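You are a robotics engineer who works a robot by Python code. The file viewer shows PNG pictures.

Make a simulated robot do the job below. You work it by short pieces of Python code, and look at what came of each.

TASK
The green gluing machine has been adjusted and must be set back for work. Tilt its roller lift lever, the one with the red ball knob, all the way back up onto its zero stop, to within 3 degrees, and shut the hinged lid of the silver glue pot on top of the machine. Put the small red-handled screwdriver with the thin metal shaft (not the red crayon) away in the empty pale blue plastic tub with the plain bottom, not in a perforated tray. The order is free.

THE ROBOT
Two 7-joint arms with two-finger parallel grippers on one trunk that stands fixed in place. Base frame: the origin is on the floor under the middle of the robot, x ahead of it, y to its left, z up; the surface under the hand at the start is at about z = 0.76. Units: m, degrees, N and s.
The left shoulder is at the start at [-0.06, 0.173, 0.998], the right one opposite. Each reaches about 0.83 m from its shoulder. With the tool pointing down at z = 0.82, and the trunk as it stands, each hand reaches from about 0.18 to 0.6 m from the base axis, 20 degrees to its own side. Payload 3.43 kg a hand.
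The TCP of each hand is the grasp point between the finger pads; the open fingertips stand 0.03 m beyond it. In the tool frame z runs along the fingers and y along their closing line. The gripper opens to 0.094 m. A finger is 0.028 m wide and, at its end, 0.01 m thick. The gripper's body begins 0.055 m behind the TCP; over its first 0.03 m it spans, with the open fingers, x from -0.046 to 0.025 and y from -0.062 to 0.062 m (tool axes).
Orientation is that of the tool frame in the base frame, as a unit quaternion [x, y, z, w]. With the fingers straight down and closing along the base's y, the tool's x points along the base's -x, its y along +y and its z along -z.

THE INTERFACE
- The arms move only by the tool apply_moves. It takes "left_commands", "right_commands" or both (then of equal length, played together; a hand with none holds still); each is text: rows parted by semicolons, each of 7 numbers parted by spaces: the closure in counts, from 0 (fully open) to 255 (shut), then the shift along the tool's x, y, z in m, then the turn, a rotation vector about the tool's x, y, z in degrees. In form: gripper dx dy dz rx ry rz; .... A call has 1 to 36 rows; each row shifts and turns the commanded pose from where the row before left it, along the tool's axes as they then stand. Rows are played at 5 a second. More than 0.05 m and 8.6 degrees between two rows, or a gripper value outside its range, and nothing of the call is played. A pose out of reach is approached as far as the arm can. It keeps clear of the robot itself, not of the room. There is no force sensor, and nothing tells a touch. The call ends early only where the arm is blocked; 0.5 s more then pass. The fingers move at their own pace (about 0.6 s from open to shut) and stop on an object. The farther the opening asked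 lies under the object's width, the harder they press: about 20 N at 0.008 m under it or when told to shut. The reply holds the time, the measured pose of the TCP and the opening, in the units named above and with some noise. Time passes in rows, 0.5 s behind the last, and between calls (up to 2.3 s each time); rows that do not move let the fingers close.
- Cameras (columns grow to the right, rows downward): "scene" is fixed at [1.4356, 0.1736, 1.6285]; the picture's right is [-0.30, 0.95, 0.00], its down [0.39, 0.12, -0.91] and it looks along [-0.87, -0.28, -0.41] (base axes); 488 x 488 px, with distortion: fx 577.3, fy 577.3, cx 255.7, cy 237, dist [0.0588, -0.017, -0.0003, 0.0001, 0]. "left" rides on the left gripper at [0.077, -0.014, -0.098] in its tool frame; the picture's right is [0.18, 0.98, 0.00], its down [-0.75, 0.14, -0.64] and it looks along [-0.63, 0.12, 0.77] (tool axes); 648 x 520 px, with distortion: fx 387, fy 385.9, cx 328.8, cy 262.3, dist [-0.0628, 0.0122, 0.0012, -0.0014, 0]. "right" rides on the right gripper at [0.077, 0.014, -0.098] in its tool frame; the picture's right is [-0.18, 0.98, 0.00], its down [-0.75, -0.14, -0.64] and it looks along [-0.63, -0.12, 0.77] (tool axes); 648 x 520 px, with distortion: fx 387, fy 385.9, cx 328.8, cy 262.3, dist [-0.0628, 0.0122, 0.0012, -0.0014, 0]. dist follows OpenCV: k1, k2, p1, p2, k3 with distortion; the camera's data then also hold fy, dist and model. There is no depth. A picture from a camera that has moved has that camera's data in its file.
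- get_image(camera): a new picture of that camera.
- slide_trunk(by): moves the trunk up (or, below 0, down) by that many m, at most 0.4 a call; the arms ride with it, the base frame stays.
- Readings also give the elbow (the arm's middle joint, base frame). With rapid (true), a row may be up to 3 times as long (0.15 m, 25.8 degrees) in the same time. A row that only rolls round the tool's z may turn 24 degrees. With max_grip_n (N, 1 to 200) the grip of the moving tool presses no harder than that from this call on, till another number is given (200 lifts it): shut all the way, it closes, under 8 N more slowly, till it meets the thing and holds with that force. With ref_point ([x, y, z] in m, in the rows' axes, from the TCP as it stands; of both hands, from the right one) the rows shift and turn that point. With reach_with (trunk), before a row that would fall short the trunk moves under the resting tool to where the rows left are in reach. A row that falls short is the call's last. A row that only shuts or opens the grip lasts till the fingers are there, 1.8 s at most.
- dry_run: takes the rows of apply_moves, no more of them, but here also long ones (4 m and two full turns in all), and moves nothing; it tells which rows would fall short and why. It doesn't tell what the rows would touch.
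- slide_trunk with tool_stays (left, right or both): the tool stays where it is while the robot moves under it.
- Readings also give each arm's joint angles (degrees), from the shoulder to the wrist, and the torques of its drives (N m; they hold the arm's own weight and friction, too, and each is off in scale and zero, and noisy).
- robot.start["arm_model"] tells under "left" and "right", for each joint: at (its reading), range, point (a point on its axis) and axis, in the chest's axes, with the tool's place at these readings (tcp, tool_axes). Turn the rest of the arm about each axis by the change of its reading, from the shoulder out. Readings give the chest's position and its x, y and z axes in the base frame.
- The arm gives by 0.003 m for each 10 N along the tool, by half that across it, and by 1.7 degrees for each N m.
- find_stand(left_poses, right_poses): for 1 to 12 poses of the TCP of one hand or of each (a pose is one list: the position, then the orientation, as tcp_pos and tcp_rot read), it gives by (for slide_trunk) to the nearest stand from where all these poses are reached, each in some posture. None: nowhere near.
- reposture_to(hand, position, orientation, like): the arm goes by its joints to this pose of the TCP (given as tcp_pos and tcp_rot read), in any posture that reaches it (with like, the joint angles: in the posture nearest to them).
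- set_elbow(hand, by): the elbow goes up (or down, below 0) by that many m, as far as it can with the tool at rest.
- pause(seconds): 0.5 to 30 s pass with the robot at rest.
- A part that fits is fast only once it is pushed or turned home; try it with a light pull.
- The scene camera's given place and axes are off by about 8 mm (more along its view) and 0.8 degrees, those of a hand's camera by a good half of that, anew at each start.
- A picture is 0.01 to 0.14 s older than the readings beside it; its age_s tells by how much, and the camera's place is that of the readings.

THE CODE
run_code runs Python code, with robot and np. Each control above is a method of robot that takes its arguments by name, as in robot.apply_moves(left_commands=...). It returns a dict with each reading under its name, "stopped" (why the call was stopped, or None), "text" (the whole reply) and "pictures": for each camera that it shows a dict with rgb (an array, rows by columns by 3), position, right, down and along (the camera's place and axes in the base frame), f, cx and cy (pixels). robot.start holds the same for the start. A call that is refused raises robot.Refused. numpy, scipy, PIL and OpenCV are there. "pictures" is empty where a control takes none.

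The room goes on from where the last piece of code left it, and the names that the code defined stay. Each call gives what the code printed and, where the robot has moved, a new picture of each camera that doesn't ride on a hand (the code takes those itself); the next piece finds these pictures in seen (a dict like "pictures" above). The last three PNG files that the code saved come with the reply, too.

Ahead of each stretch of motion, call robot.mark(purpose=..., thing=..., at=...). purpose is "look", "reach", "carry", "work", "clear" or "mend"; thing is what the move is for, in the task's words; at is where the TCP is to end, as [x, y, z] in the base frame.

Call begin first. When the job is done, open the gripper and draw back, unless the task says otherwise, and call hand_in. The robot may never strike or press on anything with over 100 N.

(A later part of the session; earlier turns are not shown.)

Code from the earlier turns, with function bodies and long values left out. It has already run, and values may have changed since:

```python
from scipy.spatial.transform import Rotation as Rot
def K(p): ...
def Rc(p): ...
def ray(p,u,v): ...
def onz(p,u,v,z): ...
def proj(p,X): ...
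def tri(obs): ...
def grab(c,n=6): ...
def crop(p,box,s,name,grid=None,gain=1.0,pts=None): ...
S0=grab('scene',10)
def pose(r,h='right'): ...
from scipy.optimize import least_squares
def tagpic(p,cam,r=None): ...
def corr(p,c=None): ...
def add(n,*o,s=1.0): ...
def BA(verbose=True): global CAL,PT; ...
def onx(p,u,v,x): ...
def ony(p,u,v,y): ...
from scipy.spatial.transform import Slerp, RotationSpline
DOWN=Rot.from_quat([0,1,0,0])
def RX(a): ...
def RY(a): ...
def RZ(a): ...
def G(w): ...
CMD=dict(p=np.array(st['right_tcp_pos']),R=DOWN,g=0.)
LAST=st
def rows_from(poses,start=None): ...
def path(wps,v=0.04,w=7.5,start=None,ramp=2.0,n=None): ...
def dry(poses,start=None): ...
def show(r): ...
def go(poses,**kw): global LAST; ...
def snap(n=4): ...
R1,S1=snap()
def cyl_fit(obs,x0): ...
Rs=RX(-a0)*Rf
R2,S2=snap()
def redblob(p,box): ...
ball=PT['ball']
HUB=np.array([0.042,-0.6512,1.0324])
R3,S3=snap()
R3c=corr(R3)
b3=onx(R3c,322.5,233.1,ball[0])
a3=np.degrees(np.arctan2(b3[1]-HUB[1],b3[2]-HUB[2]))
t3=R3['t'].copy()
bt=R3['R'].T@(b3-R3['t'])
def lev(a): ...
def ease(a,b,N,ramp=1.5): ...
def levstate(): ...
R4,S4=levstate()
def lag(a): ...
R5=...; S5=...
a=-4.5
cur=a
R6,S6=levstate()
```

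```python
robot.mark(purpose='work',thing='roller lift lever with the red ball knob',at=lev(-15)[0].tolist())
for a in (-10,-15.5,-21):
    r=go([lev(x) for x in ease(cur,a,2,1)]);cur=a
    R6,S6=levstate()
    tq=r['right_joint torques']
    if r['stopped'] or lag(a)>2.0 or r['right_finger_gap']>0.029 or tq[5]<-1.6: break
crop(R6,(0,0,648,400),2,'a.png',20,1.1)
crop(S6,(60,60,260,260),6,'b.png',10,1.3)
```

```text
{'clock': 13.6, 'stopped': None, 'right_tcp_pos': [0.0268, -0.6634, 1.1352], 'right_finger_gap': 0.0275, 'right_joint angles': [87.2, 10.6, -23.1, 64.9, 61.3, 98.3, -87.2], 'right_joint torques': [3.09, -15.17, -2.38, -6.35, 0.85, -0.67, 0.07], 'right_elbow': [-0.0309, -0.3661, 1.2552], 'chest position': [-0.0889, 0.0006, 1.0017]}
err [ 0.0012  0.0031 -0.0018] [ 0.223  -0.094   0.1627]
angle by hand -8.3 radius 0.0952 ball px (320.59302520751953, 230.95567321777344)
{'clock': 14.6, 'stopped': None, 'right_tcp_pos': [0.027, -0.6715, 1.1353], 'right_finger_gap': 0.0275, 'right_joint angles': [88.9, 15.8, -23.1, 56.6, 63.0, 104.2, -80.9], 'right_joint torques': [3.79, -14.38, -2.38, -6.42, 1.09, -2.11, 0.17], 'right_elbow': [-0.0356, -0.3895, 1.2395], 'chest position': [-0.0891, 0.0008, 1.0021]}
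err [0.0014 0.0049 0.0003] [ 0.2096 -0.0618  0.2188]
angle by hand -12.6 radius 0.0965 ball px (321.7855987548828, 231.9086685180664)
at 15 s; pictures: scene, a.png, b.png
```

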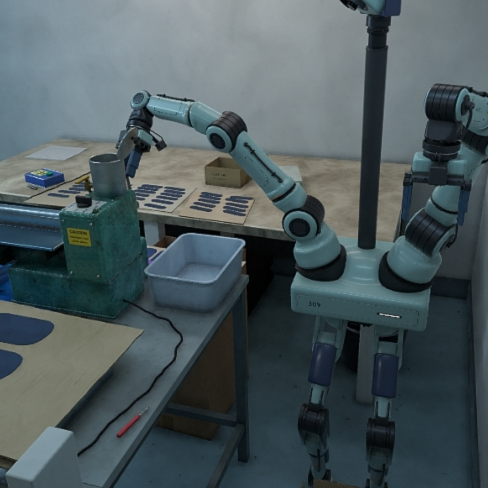

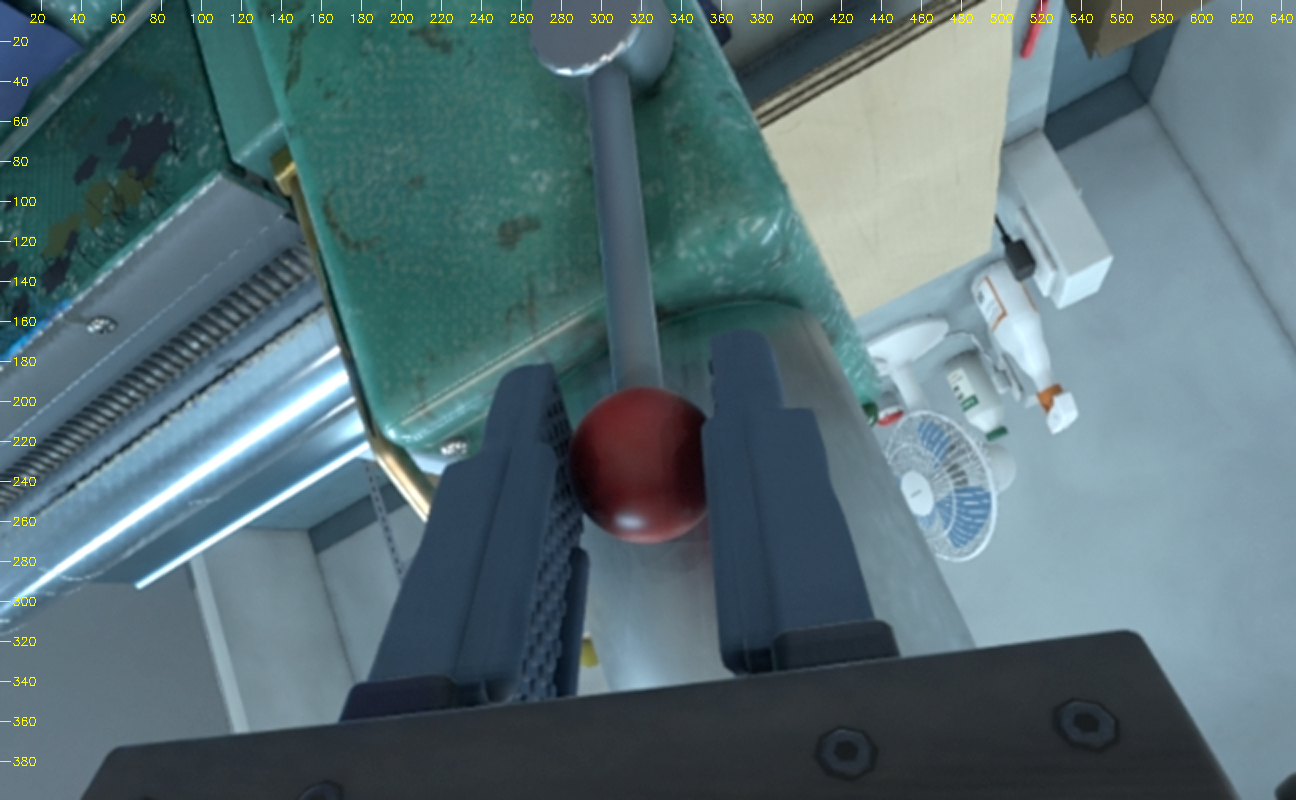

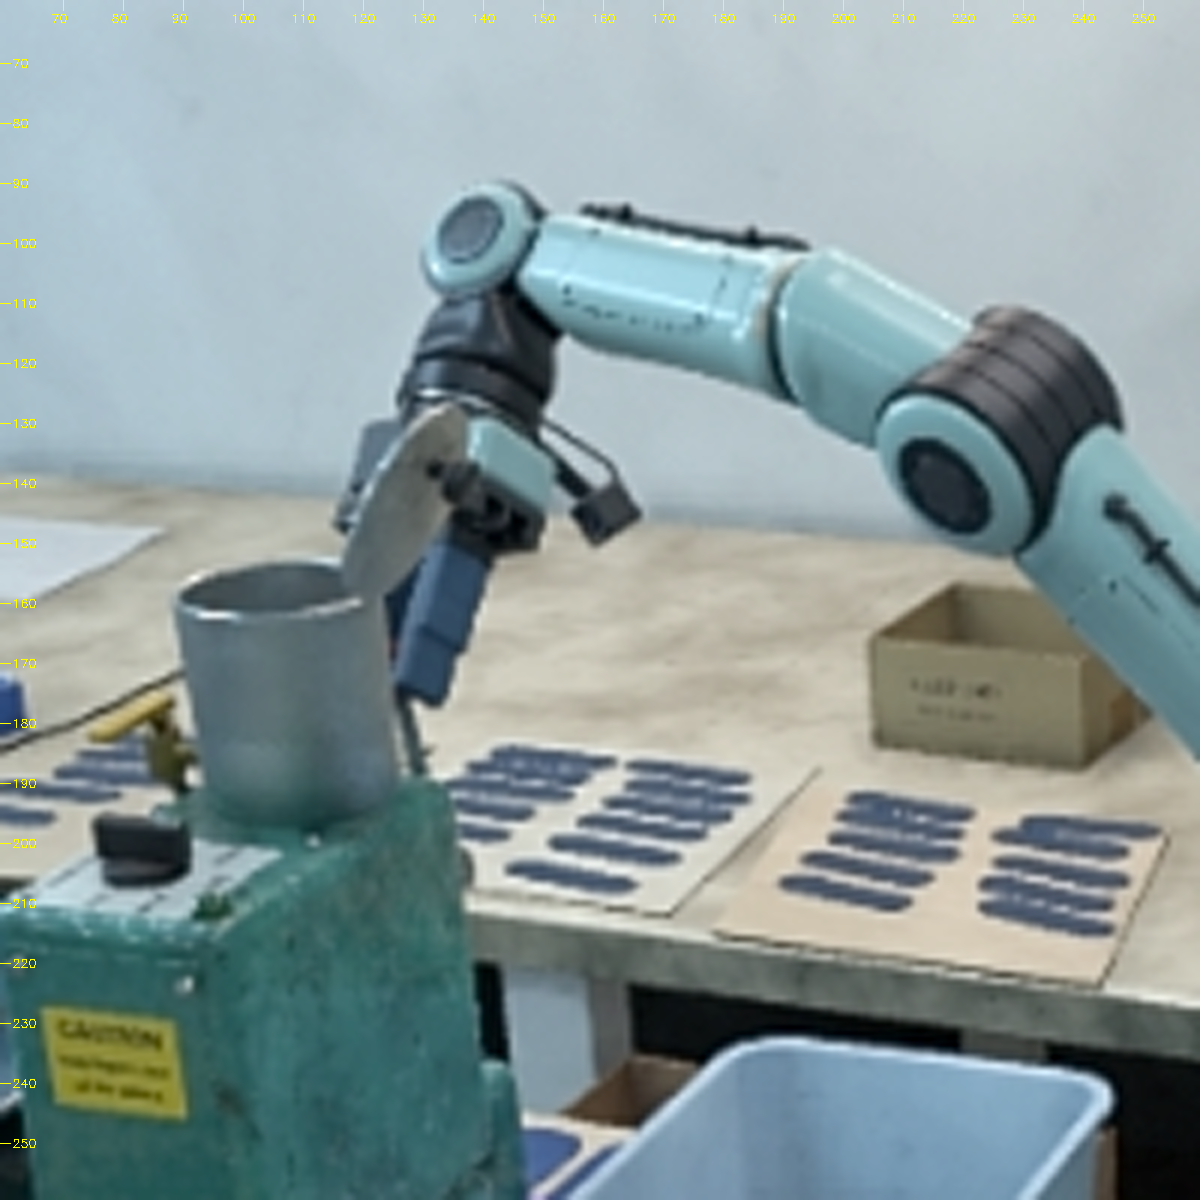

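```python
def rodpix(s):
    im=s['rgb'][180:188,124:136].astype(float).mean(2)
    out=[]
    for row,y in zip(im,range(180,188)):
        w=np.clip(np.percentile(row[-4:],70)-row,0,None)[3:10]
        out.append((w*np.arange(127,134)).sum()/w.sum())
    return np.round(out,2)
S6=tagpic(grab('scene',8),'scene');print(rodpix(S6))
def levang(p):
    pc=corr(p);uv=redblob(p,(250,150,400,320))[0];b=onx(pc,*uv,0.0376)
    return np.degrees(np.arctan2(b[1]-HUB[1],b[2]-HUB[2])),b
print(levang(R6))
p0,Q0,_=lev(cur)
tang=RX(13).apply([0,-1,0])
r=go([(p0+tang*0.0015,Q0,255),(p0+tang*0.003,Q0,255)])
R7,S7=levstate();S7=tagpic(grab('scene',8),'scene');print(rodpix(S7));print(levang(R7))
crop(R7,(0,0,648,400),2,'a.png',20,1.1)
```

```text
[127.77 127.91 128.04 128.18 128.88 129.19 128.79 128.93]
(np.float64(-13.775635855690584), array([ 0.0376, -0.674 ,  1.1256]))
{'clock': 15.2, 'stopped': None, 'right_tcp_pos': [0.0271, -0.6716, 1.1352], 'right_finger_gap': 0.0274, 'right_joint angles': [89.0, 16.4, -23.0, 55.7, 63.1, 104.7, -80.5], 'right_joint torques': [3.47, -14.67, -1.98, -6.99, 1.72, -3.25, 0.2], 'right_elbow': [-0.0357, -0.3913, 1.2361], 'chest position': [-0.0897, 0.002, 1.0007]}
err [0.0015 0.0078 0.0009] [ 0.4191 -0.1003  0.3015]
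angle by hand -12.6 radius 0.0964 ball px (321.681396484375, 231.74562072753906)
[127.77 127.91 128.05 128.18 128.88 129.19 128.8  128.92]
(np.float64(-13.559238944842596), array([ 0.0376, -0.6735,  1.1249]))
at 15 s; pictures: scene, a.png
```

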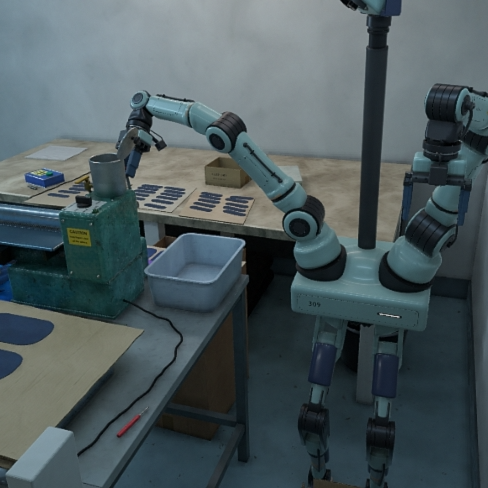

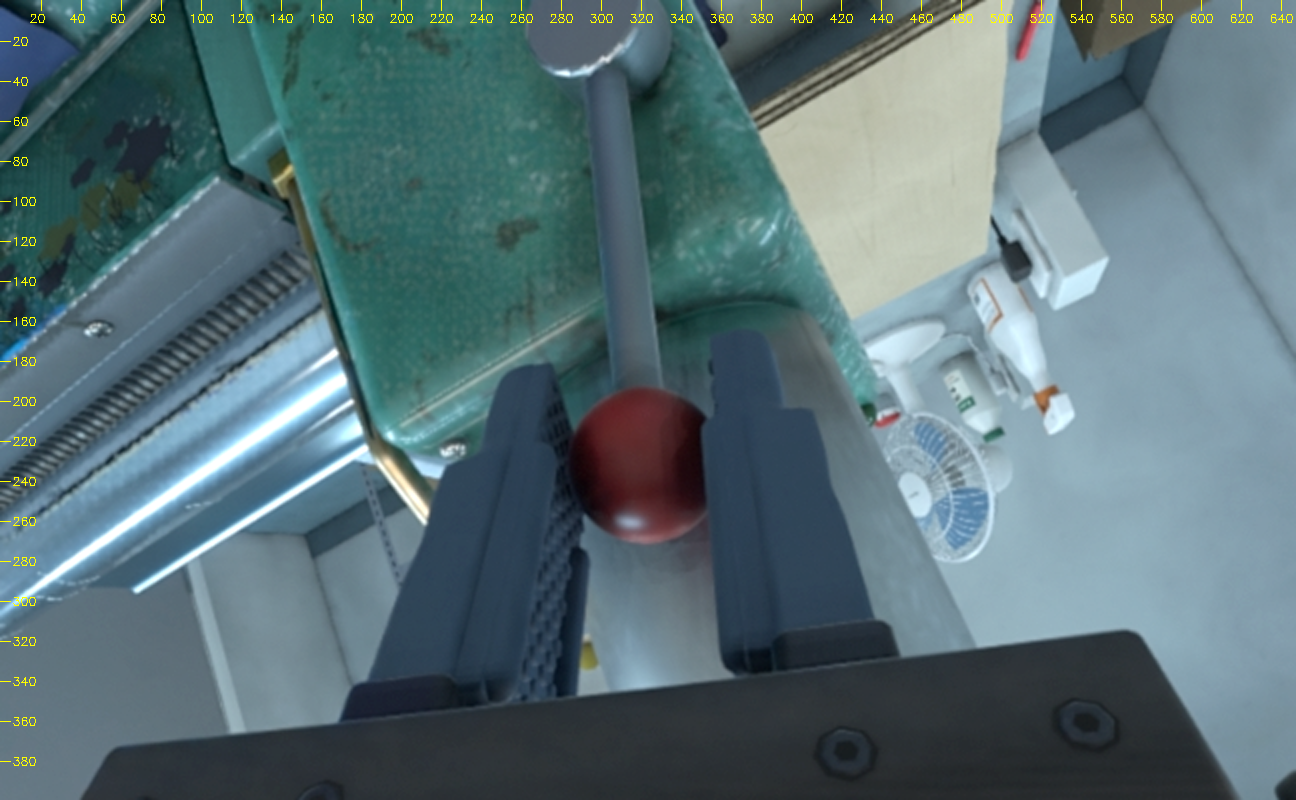

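```python
ROD_STOP=rodpix(S7)
crop(S0,(105,120,150,170),24,'a.png',5,1.3)
crop(R1,(265,290,345,360),14,'b.png',10,1.3)
crop(R2,(200,220,320,370),7,'c.png',10,1.6)
```

```text
at 15 s; pictures: a.png, b.png, c.png
```

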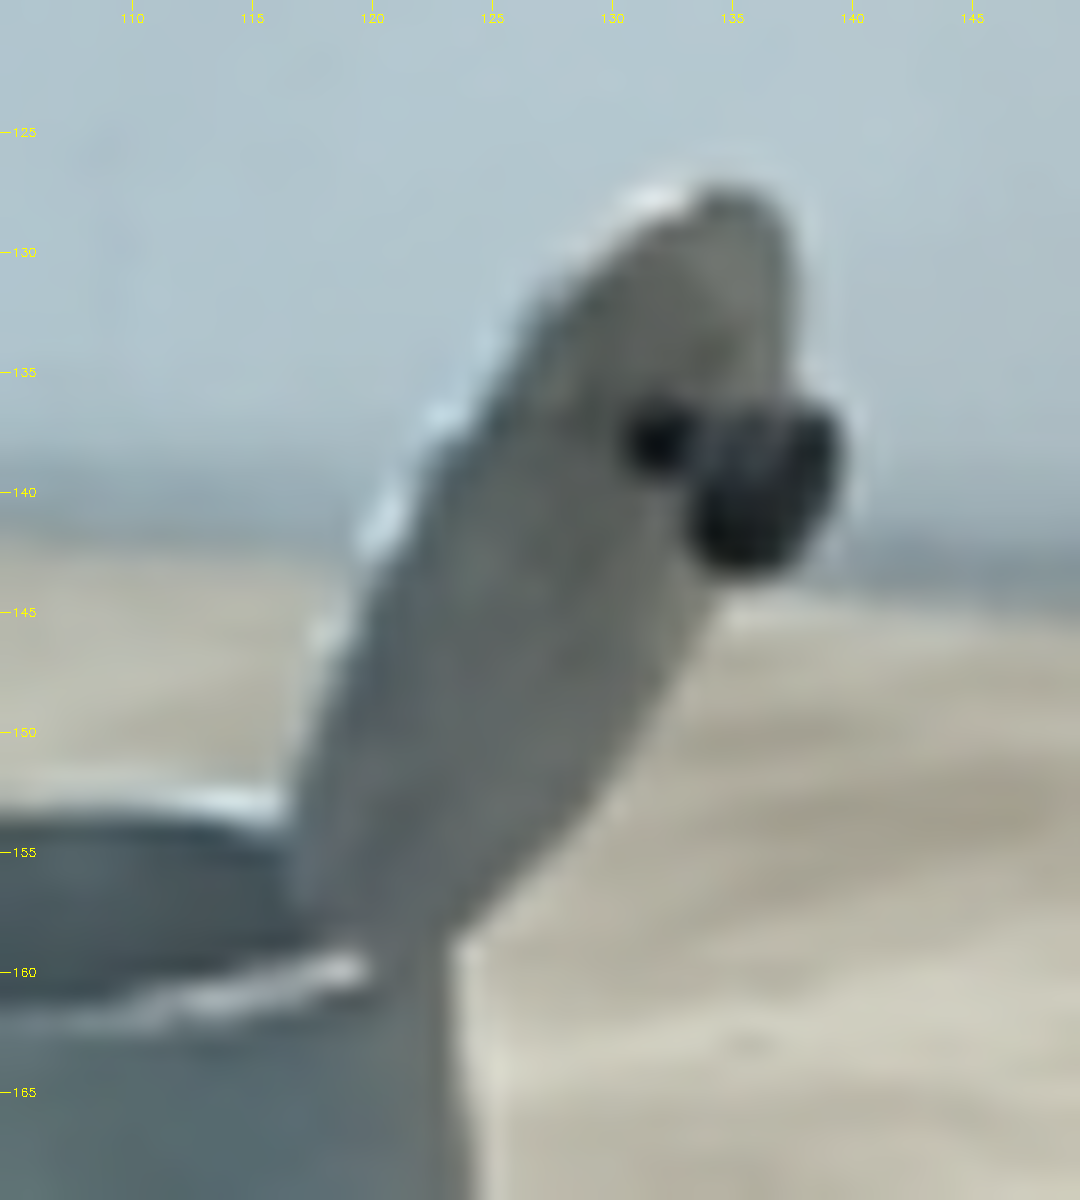

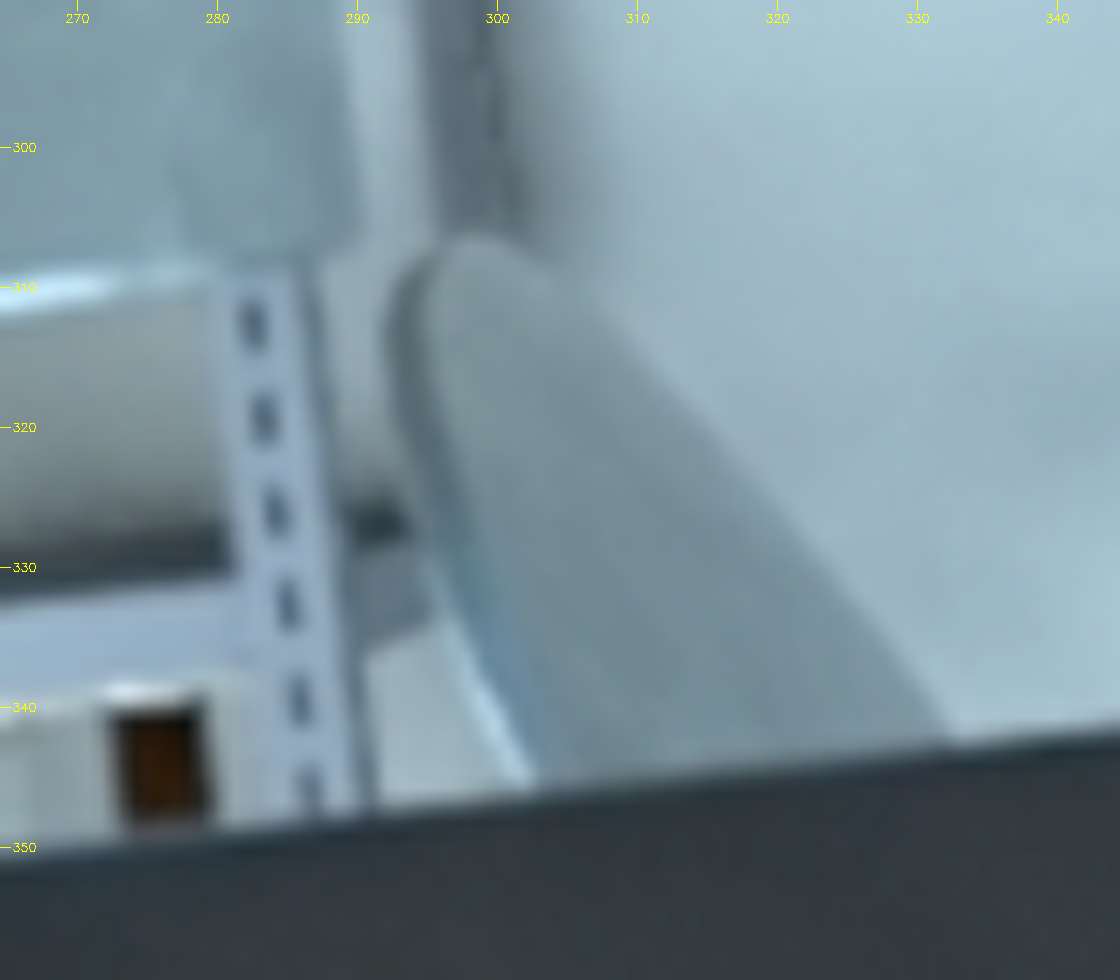

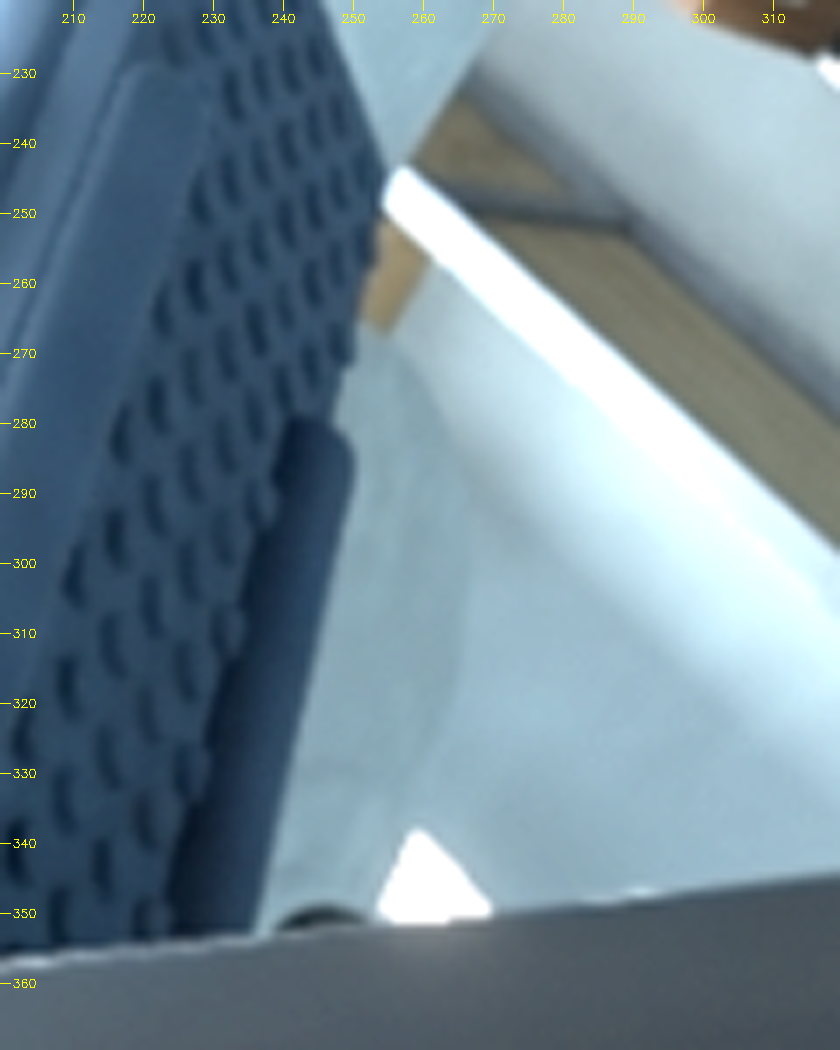

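```python
Sc=corr(S0);R1c=corr(R1);R2c=corr(R2);R3c=corr(R3)
pot,res=cyl_fit([(Sc,89.3,163),(Sc,93,191),(Sc,123.3,161),(Sc,125.8,188),(R1c,276,196),(R1c,283,250),(R1c,289.5,303),(R1c,165,195),(R2c,140.5,190),(R2c,190,111),(R2c,268,226),(R3c,113,228),(R3c,170,132)],[.115,-.685,.05])
print(pot,res)
LO=[(Sc,[(134.5,127.3),(137,129),(137.6,133),(134.5,145),(131,151),(127,155.5),(123.5,158.5),(129,131.3),(124.5,137),(121,144),(118,151),(117,156)],0.5),
    (R1c,[(298.5,306.3),(304,309),(316,320.5),(326,333),(332.5,342),(295,314),(297,325),(302,340)],0.8),
    (R2c,[(255,268),(263,280),(267,298),(264,320),(257,336)],1.5)]
def lidframe(phi,yaw):
    Q=RZ(yaw)*RX(-phi); return Q.apply([1,0,0]),Q.apply([0,-1,0]),Q.apply([0,0,1])
th=np.linspace(0,2*np.pi,720)
def circ(c,a,b,r): return c+r*(np.outer(np.cos(th),a)+np.outer(np.sin(th),b))
def lidres(x):
    ax,d,n=lidframe(x[3],x[4]);C=circ(x[:3],ax,d,x[5]);r=[]
    for p,pts,s in LO:
        uv=proj(p,C)
        for q in pts:
            i=np.argmin(np.linalg.norm(uv-q,axis=1));i=min(max(i,1),718);tg=uv[i+1]-uv[i-1];tg/=np.linalg.norm(tg)
            e=q-uv[i];r.append((e[0]*tg[1]-e[1]*tg[0])/s)
    return r
so=least_squares(lidres,[.114,-.607,1.23,120,0,.046],x_scale=[.001,.001,.001,1,1,.001],diff_step=1e-4)
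print(so.x,np.round(so.fun,1))
LC=so.x[:3];ax,d,n=lidframe(so.x[3],so.x[4]);print('bottom',LC-d*so.x[5])
def onplane(p,u,v,P,N):
    o,dd=ray(p,u,v);return o+dd*((P-o)@N)/(dd@N)
kb=onplane(Sc,131.7,137.6,LC,ax);kh=onplane(Sc,136.3,139.8,LC,ax)
print(kb,(kb-LC)@d,(kb-LC)@n,kh,(kh-LC)@d,(kh-LC)@n)
print(robot.find_stand(right_poses=[[0.607,-0.39,0.79,0,1,0,0]])['text'])
```

```text
[ 0.1115 -0.6842  0.0449] [-0.0007  0.0001  0.0001 -0.0016 -0.0005  0.0002  0.0004 -0.0014  0.0015
 -0.0003  0.0012  0.001   0.0001]
[  0.1112  -0.6119   1.2294 115.2871   0.5787   0.0471] [ 0.3 -0.6 -0.2  1.3  1.3  0.6  0.6 -0.3 -0.2 -0.8  0.3  1.4 -1.1 -0.6
 -0.2  0.1  0.4 -1.   0.   1.2  0.   0.3  0.9  0.4 -1. ]
bottom [ 0.1114 -0.6321  1.1868]
[ 0.1111 -0.5987  1.2461] 0.0207480381246888 0.004806638935015933 [ 0.111  -0.586   1.2411] 0.021673848466193798 0.018500350950288066
by: None
at 15 s; pictures: scene
```

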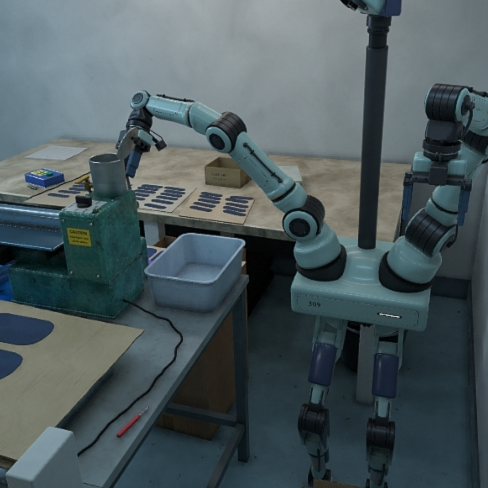

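```python
PHI=so.x[3]
C0=np.array([0.1113,-0.6842,1.1895]);Q=RX(-PHI).as_matrix()[1:,1:]
HG=np.r_[0.1113,np.linalg.solve(np.eye(2)-Q,LC[1:]-Q@C0[1:])];print('hinge',HG)
KH=kh.copy()
RD=RZ(-90)*DOWN; print(RD.as_matrix())
def Rlid(tilt): return RX(-tilt)*RD   # tilt from straight down toward pointing -y
def lidpose(phi,t0=95,t1=20,dz=0.021):
    k=HG+RX(PHI-phi).apply(KH-HG);R_=Rlid(t1+(t0-t1)*phi/PHI)
    return (k-R_.apply([0,0,dz]),R_,255)
p7,Q7=CMD['p'],CMD['R']
back=pose(LAST)[0]-Q7.apply([0,0,0.05])
for t0 in (90,95,105):
    g0=lidpose(PHI,t0);pre=g0[0]-g0[1].apply([0,0,0.045])
    mid=Slerp([0,1],Rot.concatenate([Q7,g0[1]]))(0.55)
    pa=path([(back,Q7,G(.05)),([0.02,-0.55,1.21],mid,G(.05)),(pre,g0[1],G(.05))],v=0.049,w=8.5)
    print(t0,np.degrees((Q7.inv()*g0[1]).magnitude()))
    dry(pa+[lidpose(f,t0) for f in np.linspace(PHI,0,9)])
```

```text
hinge [ 0.1113 -0.6354  1.1866]
[[-0.  1.  0.]
 [ 1.  0.  0.]
 [ 0.  0. -1.]]
90 93.03298328207735
23 rows: right hand would fall short: row 23 (row 23: the arm is stretched; short by 0.013 m and 6.0 degrees; the last pose is in reach with the trunk moved by 0.05 m; with reach_with the robot looks for a place from which the rows are in reach)
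95 95.82418917899115
24 rows: right hand would fall short: row 24 (row 24: the arm is stretched; short by 0.013 m and 7.0 degrees; the last pose is in reach with the trunk moved by 0.05 m; with reach_with the robot looks for a place from which the rows are in reach)
105 101.79241334095367
25 rows: right hand would fall short: row 15, 16, 17, 18, 25 (row 15: joint 1, 5 at its end (1 is at the shoulder); short by 0.011 m and 4.0 degrees; the last pose is in reach with the trunk moved by 0.05 m; with reach_with the robot looks for a place from which the rows are in reach)
at 15 s; pictures: scene
```

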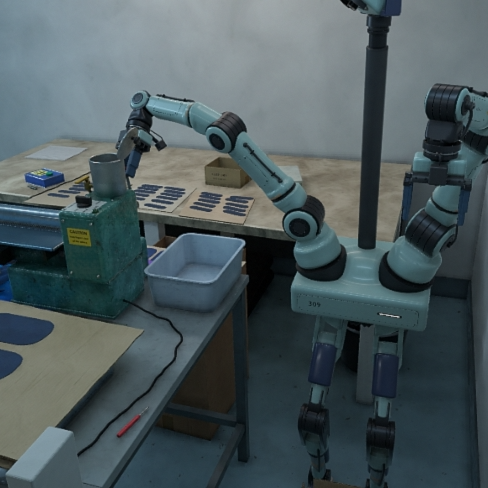

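```python
for t0,t1 in ((88,26),(88,30),(85,33)):
    g0=lidpose(PHI,t0);pre=g0[0]-g0[1].apply([0,0,0.045])
    mid=Slerp([0,1],Rot.concatenate([Q7,g0[1]]))(0.55)
    pa=path([(back,Q7,G(.05)),([0.02,-0.55,1.21],mid,G(.05)),(pre,g0[1],G(.05))],v=0.049,w=8.5)
    e=lidpose(0,t0,t1)
    print(t0,t1)
    dry(pa+[lidpose(f,t0,t1) for f in np.linspace(PHI,0,14)]+[(e[0]-e[1].apply([0,0,0.04]),e[1],100)])
# screwdriver reach
sdm=(PT['sd_end']+PT['sd_neck'])/2;sdd=PT['sd_end']-PT['sd_neck'];print(sdm,np.degrees(np.arctan2(sdd[1],sdd[0])))
yaw=np.degrees(np.arctan2(sdd[1],sdd[0]))
for pitch in (10,15,20,25,30,35,40):
    Rg=RZ(yaw)*RY(-pitch)*DOWN
    p=sdm+np.array([-0.008,0,0])-Rg.apply([0,0,0.026])+[0,0,0.003]
    print(pitch,robot.find_stand(right_poses=[list(map(float,p))+list(map(float,Rg.as_quat()))])['text'])
```

```text
88 26
29 rows: right hand would fall short: row 29 (row 29: the arm is stretched; short by 0.031 m and 0.0 degrees; the last pose is in reach with the trunk moved by 0.05 m; with reach_with the robot looks for a place from which the rows are in reach)
88 30
29 rows: every row is in reach
85 33
29 rows: every row is in reach
[ 0.6072 -0.3898  0.7649] -10.62136667974964
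10 by: None
15 by: None
20 by: None
25 by: None
30 by: 0.0
35 by: 0.0
40 by: 0.0
at 15 s; pictures: scene
```

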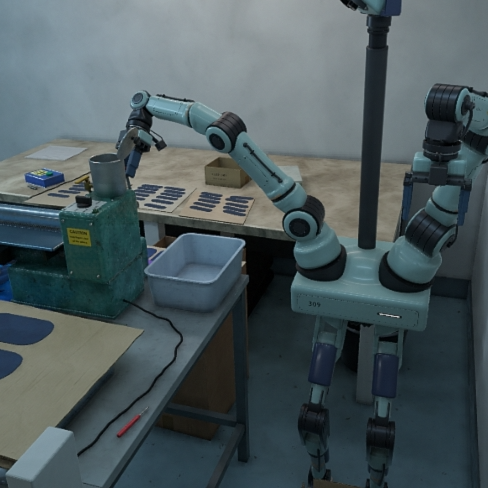

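```python
tm=pose(LAST)[0];pc=CMD['p'].copy()
rel=pc+np.array([0,0.005,0.0008])
back=tm+np.array([0,0.001,0])-Q7.apply([0,0,0.045])
robot.mark(purpose='clear',thing='roller lift lever with the red ball knob',at=back.tolist())
gq=G(0.052)
rows=[(pc+[0,0.003,0.0005],Q7,gq),(rel,Q7,gq),(rel,Q7,gq)]
rows+=path([(back,Q7,gq)],v=0.025,ramp=1,start=dict(p=rel,R=Q7,g=gq))
go(rows)
R8,S8=snap(8)
print(ROD_STOP,rodpix(S8))
uv=redblob(R8,(250,100,400,320));print(uv);b=onx(corr(R8),*uv[0],0.0376);print(b,np.degrees(np.arctan2(b[1]-HUB[1],b[2]-HUB[2])))
crop(R8,(0,0,648,400),2,'a.png',20,1.1)
crop(S8,(60,60,260,260),6,'b.png',10,1.3)
```

```text
{'clock': 17.0, 'stopped': None, 'right_tcp_pos': [-0.0048, -0.6706, 1.1673], 'right_finger_gap': 0.0523, 'right_joint angles': [95.8, 18.7, -23.9, 46.9, 68.0, 112.4, -77.5], 'right_joint torques': [2.36, -16.1, -0.89, -5.17, 0.84, 0.14, 0.09], 'right_elbow': [-0.0531, -0.398, 1.2295], 'chest position': [-0.0882, 0.0005, 1.0016]}
err [-0.0012  0.0001 -0.0008] [ 0.1461 -0.0348  0.0726]
[127.77 127.91 128.05 128.18 128.88 129.19 128.8  128.92] [127.76 127.91 128.05 128.18 128.88 129.18 128.78 128.92]
((318.44602966308594, 175.63811492919922), (61.29001235961914, 62.67401885986328))
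[ 0.0376 -0.6747  1.1255] -14.187385963706669
at 17 s; pictures: scene, a.png, b.png
```

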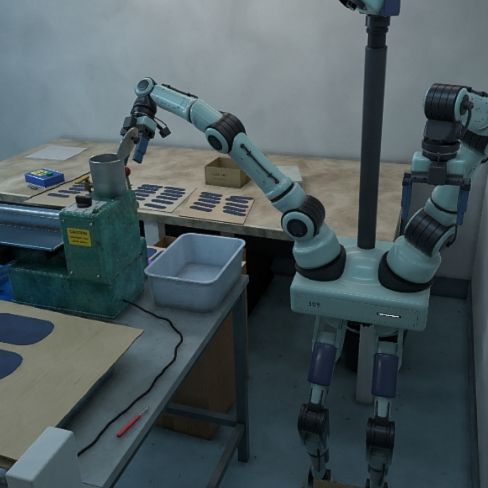

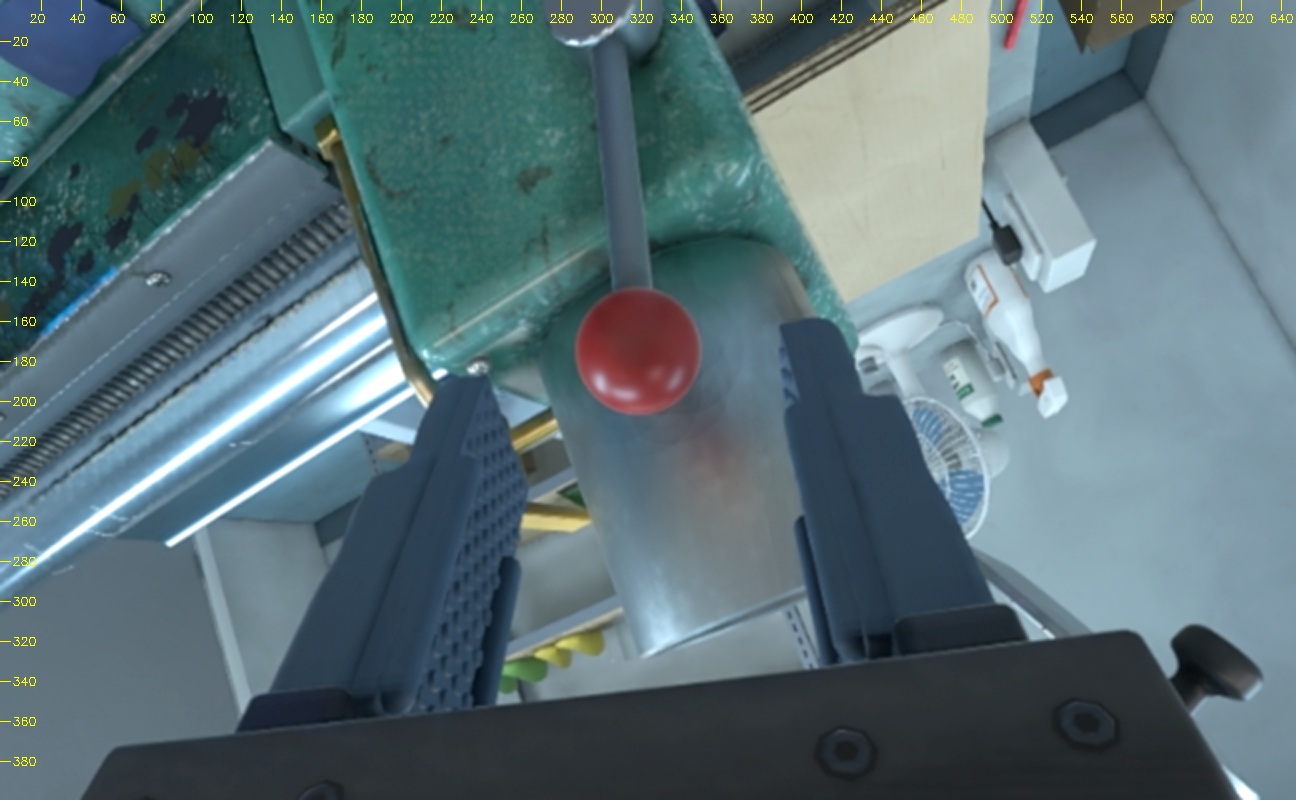

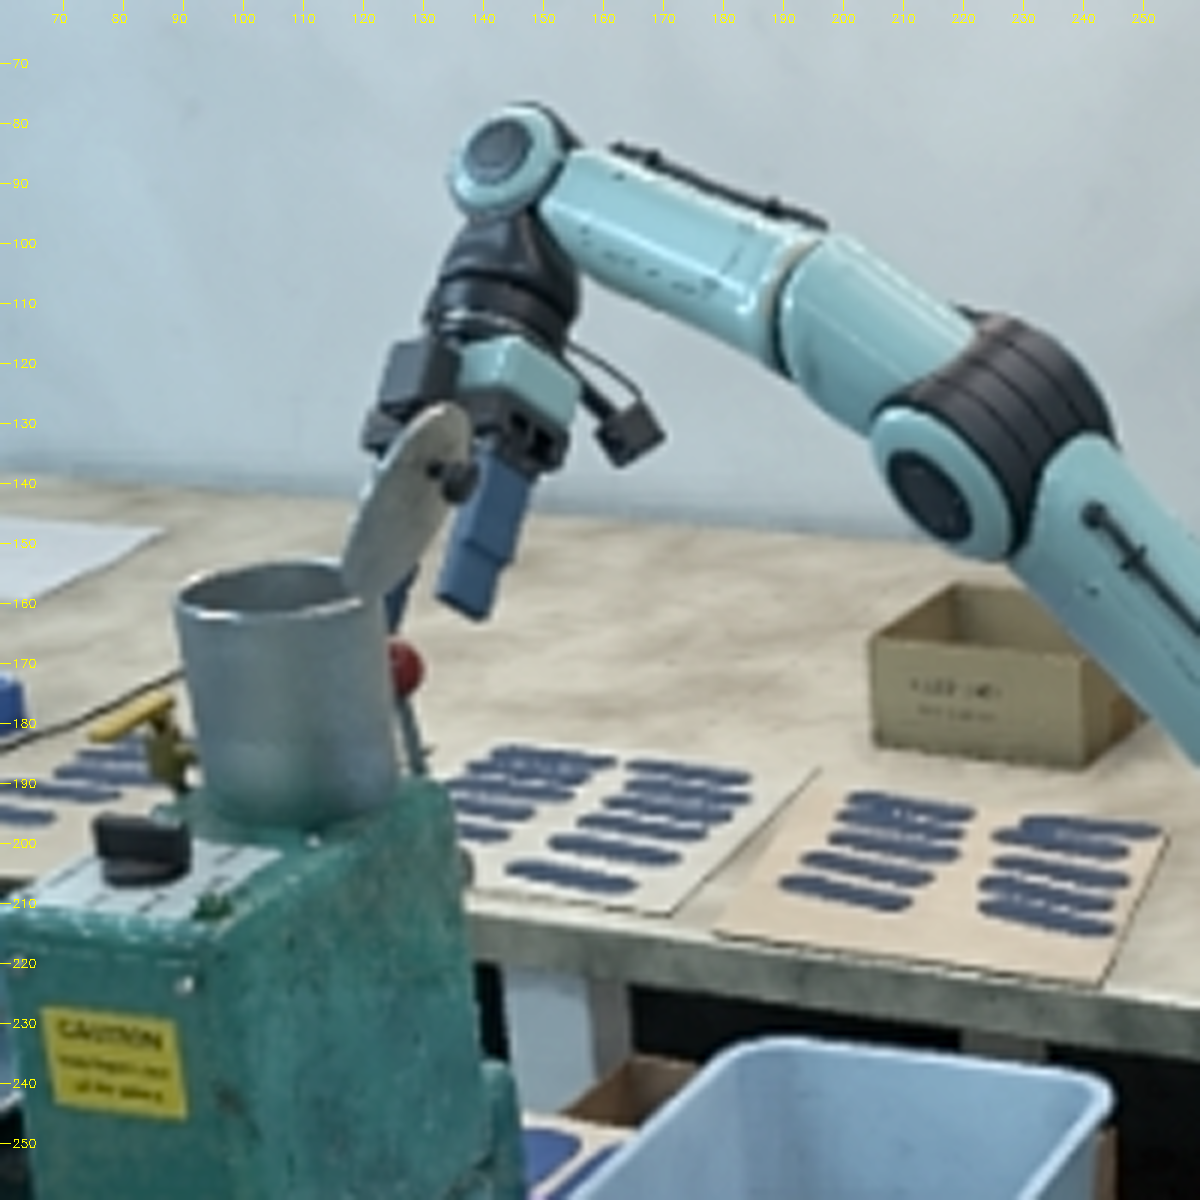

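```python
crop(R8,(470,260,648,410),7,'a.png',10,1.5)
add('knob',(S0,136.3,139.8),(R8,608.5,330.5),s=0.8)
add('screwA',(R8,238.5,183));add('rust',(R8,266,89.5))
BA()
KH=PT['knob']
def handpts(p,R_,g):
    w=0.094*(1-g/255)/2;P=[]
    for sy in(-1,1):
        for z in np.linspace(-.055,.03,8):
            for x in(-.014,.014):
                for y in(w,w+(0.011 if z>0.005 else .018)):P.append([x,sy*y,z])
    for x in np.linspace(-.046,.025,4):
        for y in np.linspace(-.065,.065,7):
            for z in(-.055,-.085,-.11):P.append([x,y,z])
    for x in(.06,.095):
        for y in(-.005,.035):
            for z in(-.08,-.12):P.append([x,y,z])
    return p+R_.apply(np.array(P))
def clear(p,R_,g,phi=None):
    P=handpts(p,R_,g);phi=PHI if phi is None else phi
    c=HG+RX(PHI-phi).apply(LC-HG);ax,d,n=lidframe(phi,0)
    h=(P-c)@n;rr=np.linalg.norm(P-c-np.outer(h,n),axis=1)
    dl=np.hypot(h,np.clip(rr-.047,0,None)).min()
    dk=(np.linalg.norm(P-(HG+RX(PHI-phi).apply(KH-HG)),axis=1)-.011).min()
    dp=np.hypot(np.clip(np.linalg.norm(P[:,:2]-pot[:2],axis=1)-.045,0,None),np.clip(P[:,2]-1.187,0,None)).min()
    db=(np.linalg.norm(P-[.0376,-.6745,1.1255],axis=1)-.014).min()
    return np.round([dl,dk,dp,db],3)
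T0,T1=88,30
g0=lidpose(PHI,T0,T1);pre=g0[0]-g0[1].apply([0,0,0.04])
mid=Slerp([0,1],Rot.concatenate([Q7,g0[1]]))(0.5)
pa=path([([0.015,-0.55,1.205],mid,G(.05)),(pre,g0[1],G(.05))],v=0.04,w=8)
for q in pa: print(q[0],clear(*q))
dry(pa)
```

```text
scene [-0.0039 -0.0044 -0.0001] [-0.3014 -0.3034  0.8208] hand [ 0.0011  0.0007 -0.0012] [ 0.1412  0.0975 -0.1079]
ball [ 0.0378 -0.5811  1.0981] [[-0.0, 0.2], [-0.4, -0.4], [0.0, 0.4]]
card [ 0.393  -0.4586  0.8536] [[0.0, -0.2], [-0.4, 0.7], [-0.5, -0.4], [0.5, 0.3]]
knob [ 0.1148 -0.5839  1.2429] [[-0.0, -0.1], [-0.0, -0.0]]
lamp [ 0.2504 -0.6466  1.0893] [[-0.3, -0.1], [0.4, -0.1], [-0.2, -0.2]]
mb [ 0.2467 -0.6342  0.77  ] [[0.3, 0.1], [-0.2, 0.1]]
plug [ 0.1992 -0.6305  0.7993] [[-0.5, -0.2], [0.2, -0.2]]
rag [ 0.4029 -0.6209  0.7692] [[-0.1, 0.1], [0.1, -0.1]]
rust [ 0.0592 -0.6906  1.0548] [[0.3, 0.8], [0.2, -0.1], [-0.2, 0.4], [-0.7, -0.5]]
screwA [ 0.074  -0.7339  1.0882] [[-0.5, 0.1], [0.2, -1.1], [0.3, 0.5]]
sd_end [ 0.6401 -0.3961  0.766 ] [[-0.4, -0.1], [0.3, -0.2]]
sd_neck [ 0.5756 -0.384   0.7649] [[-0.2, -0.0], [0.2, -0.1]]
known [[0.5, 0.0], [0.6, -0.0], [0.2, -0.2], [-0.2, -0.2], [5.8, 0.4], [5.5, -1.4], [-0.5, -1.4], [-0.1, 0.1], [-0.3, 0.0], [0.1, 0.5]]
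[-0.0036 -0.6616  1.17  ] [0.053 0.101 0.042 0.023]
[-0.0029 -0.641   1.1746] [0.048 0.094 0.05  0.025]
[-0.001  -0.6161  1.1805] [0.049 0.088 0.056 0.036]
[ 0.0019 -0.5938  1.1865] [0.051 0.079 0.064 0.052]
[ 0.0057 -0.5748  1.1926] [0.055 0.073 0.074 0.069]
[ 0.0101 -0.5599  1.1988] [0.058 0.067 0.082 0.083]
[ 0.015 -0.55   1.205] [0.057 0.061 0.09  0.095]
[ 0.0226 -0.543   1.2113] [0.055 0.052 0.094 0.103]
[ 0.0346 -0.5367  1.2177] [0.051 0.042 0.096 0.111]
[ 0.0503 -0.5312  1.2242] [0.047 0.031 0.097 0.12 ]
[ 0.069  -0.5269  1.2308] [0.043 0.024 0.095 0.129]
[ 0.0899 -0.5241  1.2375] [0.042 0.021 0.096 0.139]
[ 0.1072 -0.5231  1.2427] [0.042 0.027 0.098 0.148]
[ 0.1148 -0.5229  1.245 ] [0.042 0.031 0.098 0.152]
14 rows: every row is in reach
at 17 s; pictures: scene, a.png
```

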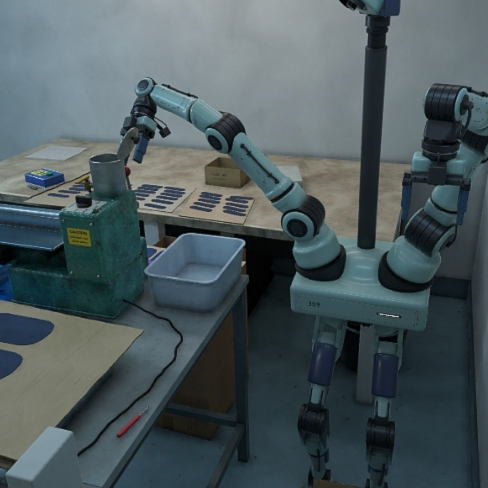

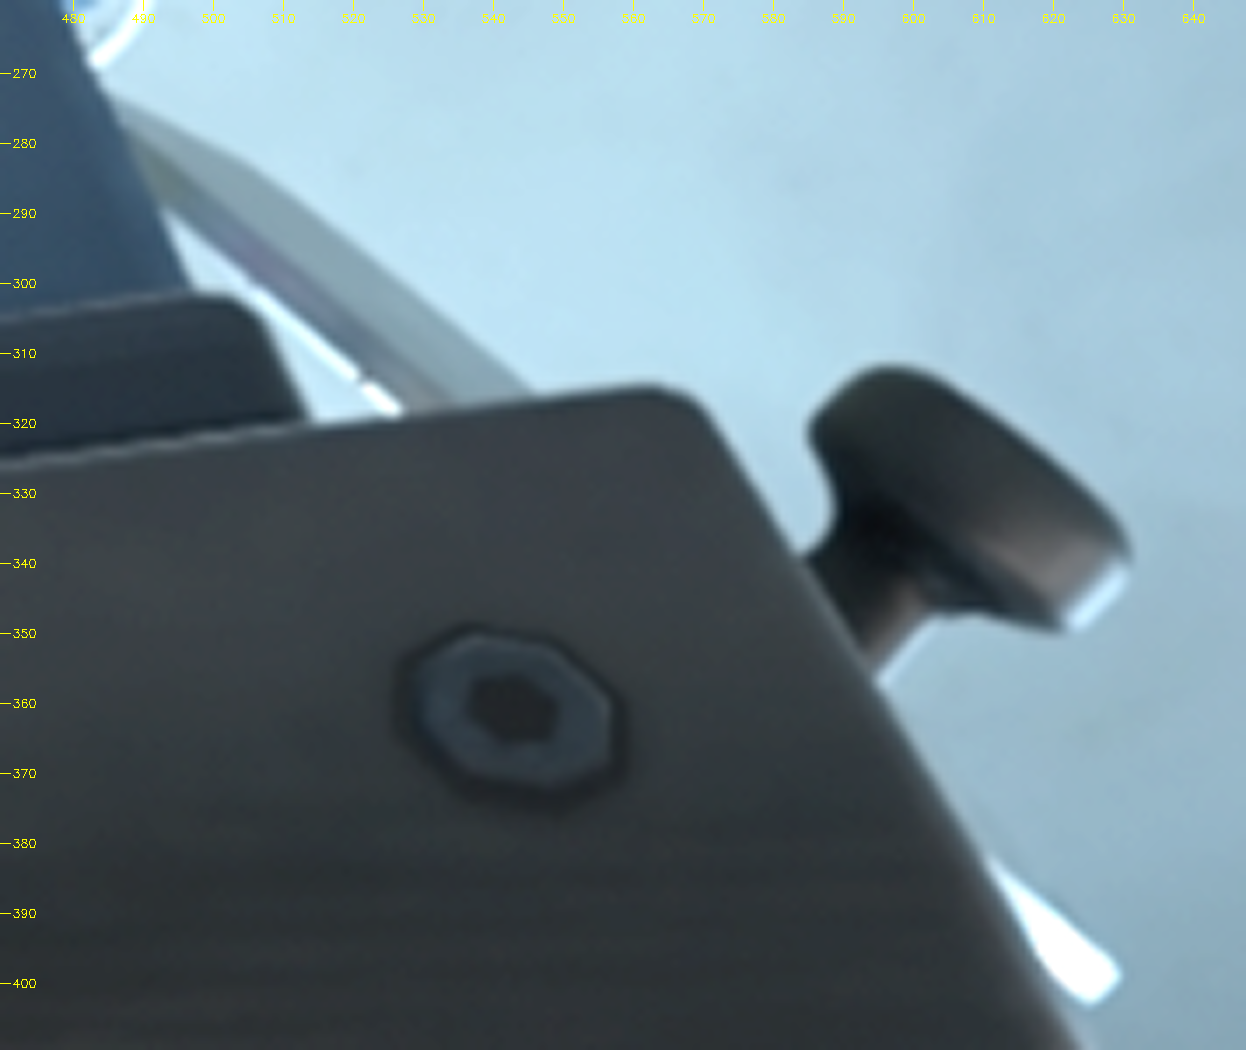

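```python
robot.mark(purpose='reach',thing='hinged lid of the silver glue pot',at=pre.tolist())
go(pa)
R9,S9=snap()
R9c=corr(R9)
print(proj(R9c,KH),rodpix(S9))
ax,d,n=lidframe(PHI,0)
crop(R9,(0,0,648,400),2,'a.png',20,1.2,pts=np.vstack([proj(R9c,[KH,HG]),proj(R9c,circ(LC,ax,d,.047)[::30])]))
crop(S9,(60,60,260,260),6,'b.png',10,1.3)
```

```text
{'clock': 20.4, 'stopped': None, 'right_tcp_pos': [0.1162, -0.5219, 1.2444], 'right_finger_gap': 0.0503, 'right_joint angles': [115.3, -60.3, 28.6, 127.0, 108.1, 1.7, -73.2], 'right_joint torques': [-3.56, 2.95, -4.01, -6.48, -0.05, -0.48, -0.01], 'right_elbow': [0.105, -0.0186, 1.2317], 'chest position': [-0.0884, -0.0009, 1.0026]}
err [ 0.0014  0.001  -0.0006] [ 0.177   0.002  -0.1146]
[324.7121 174.1831] [127.75 127.91 128.04 128.17 128.87 129.19 128.79 128.93]
at 20 s; pictures: scene, a.png, b.png
```

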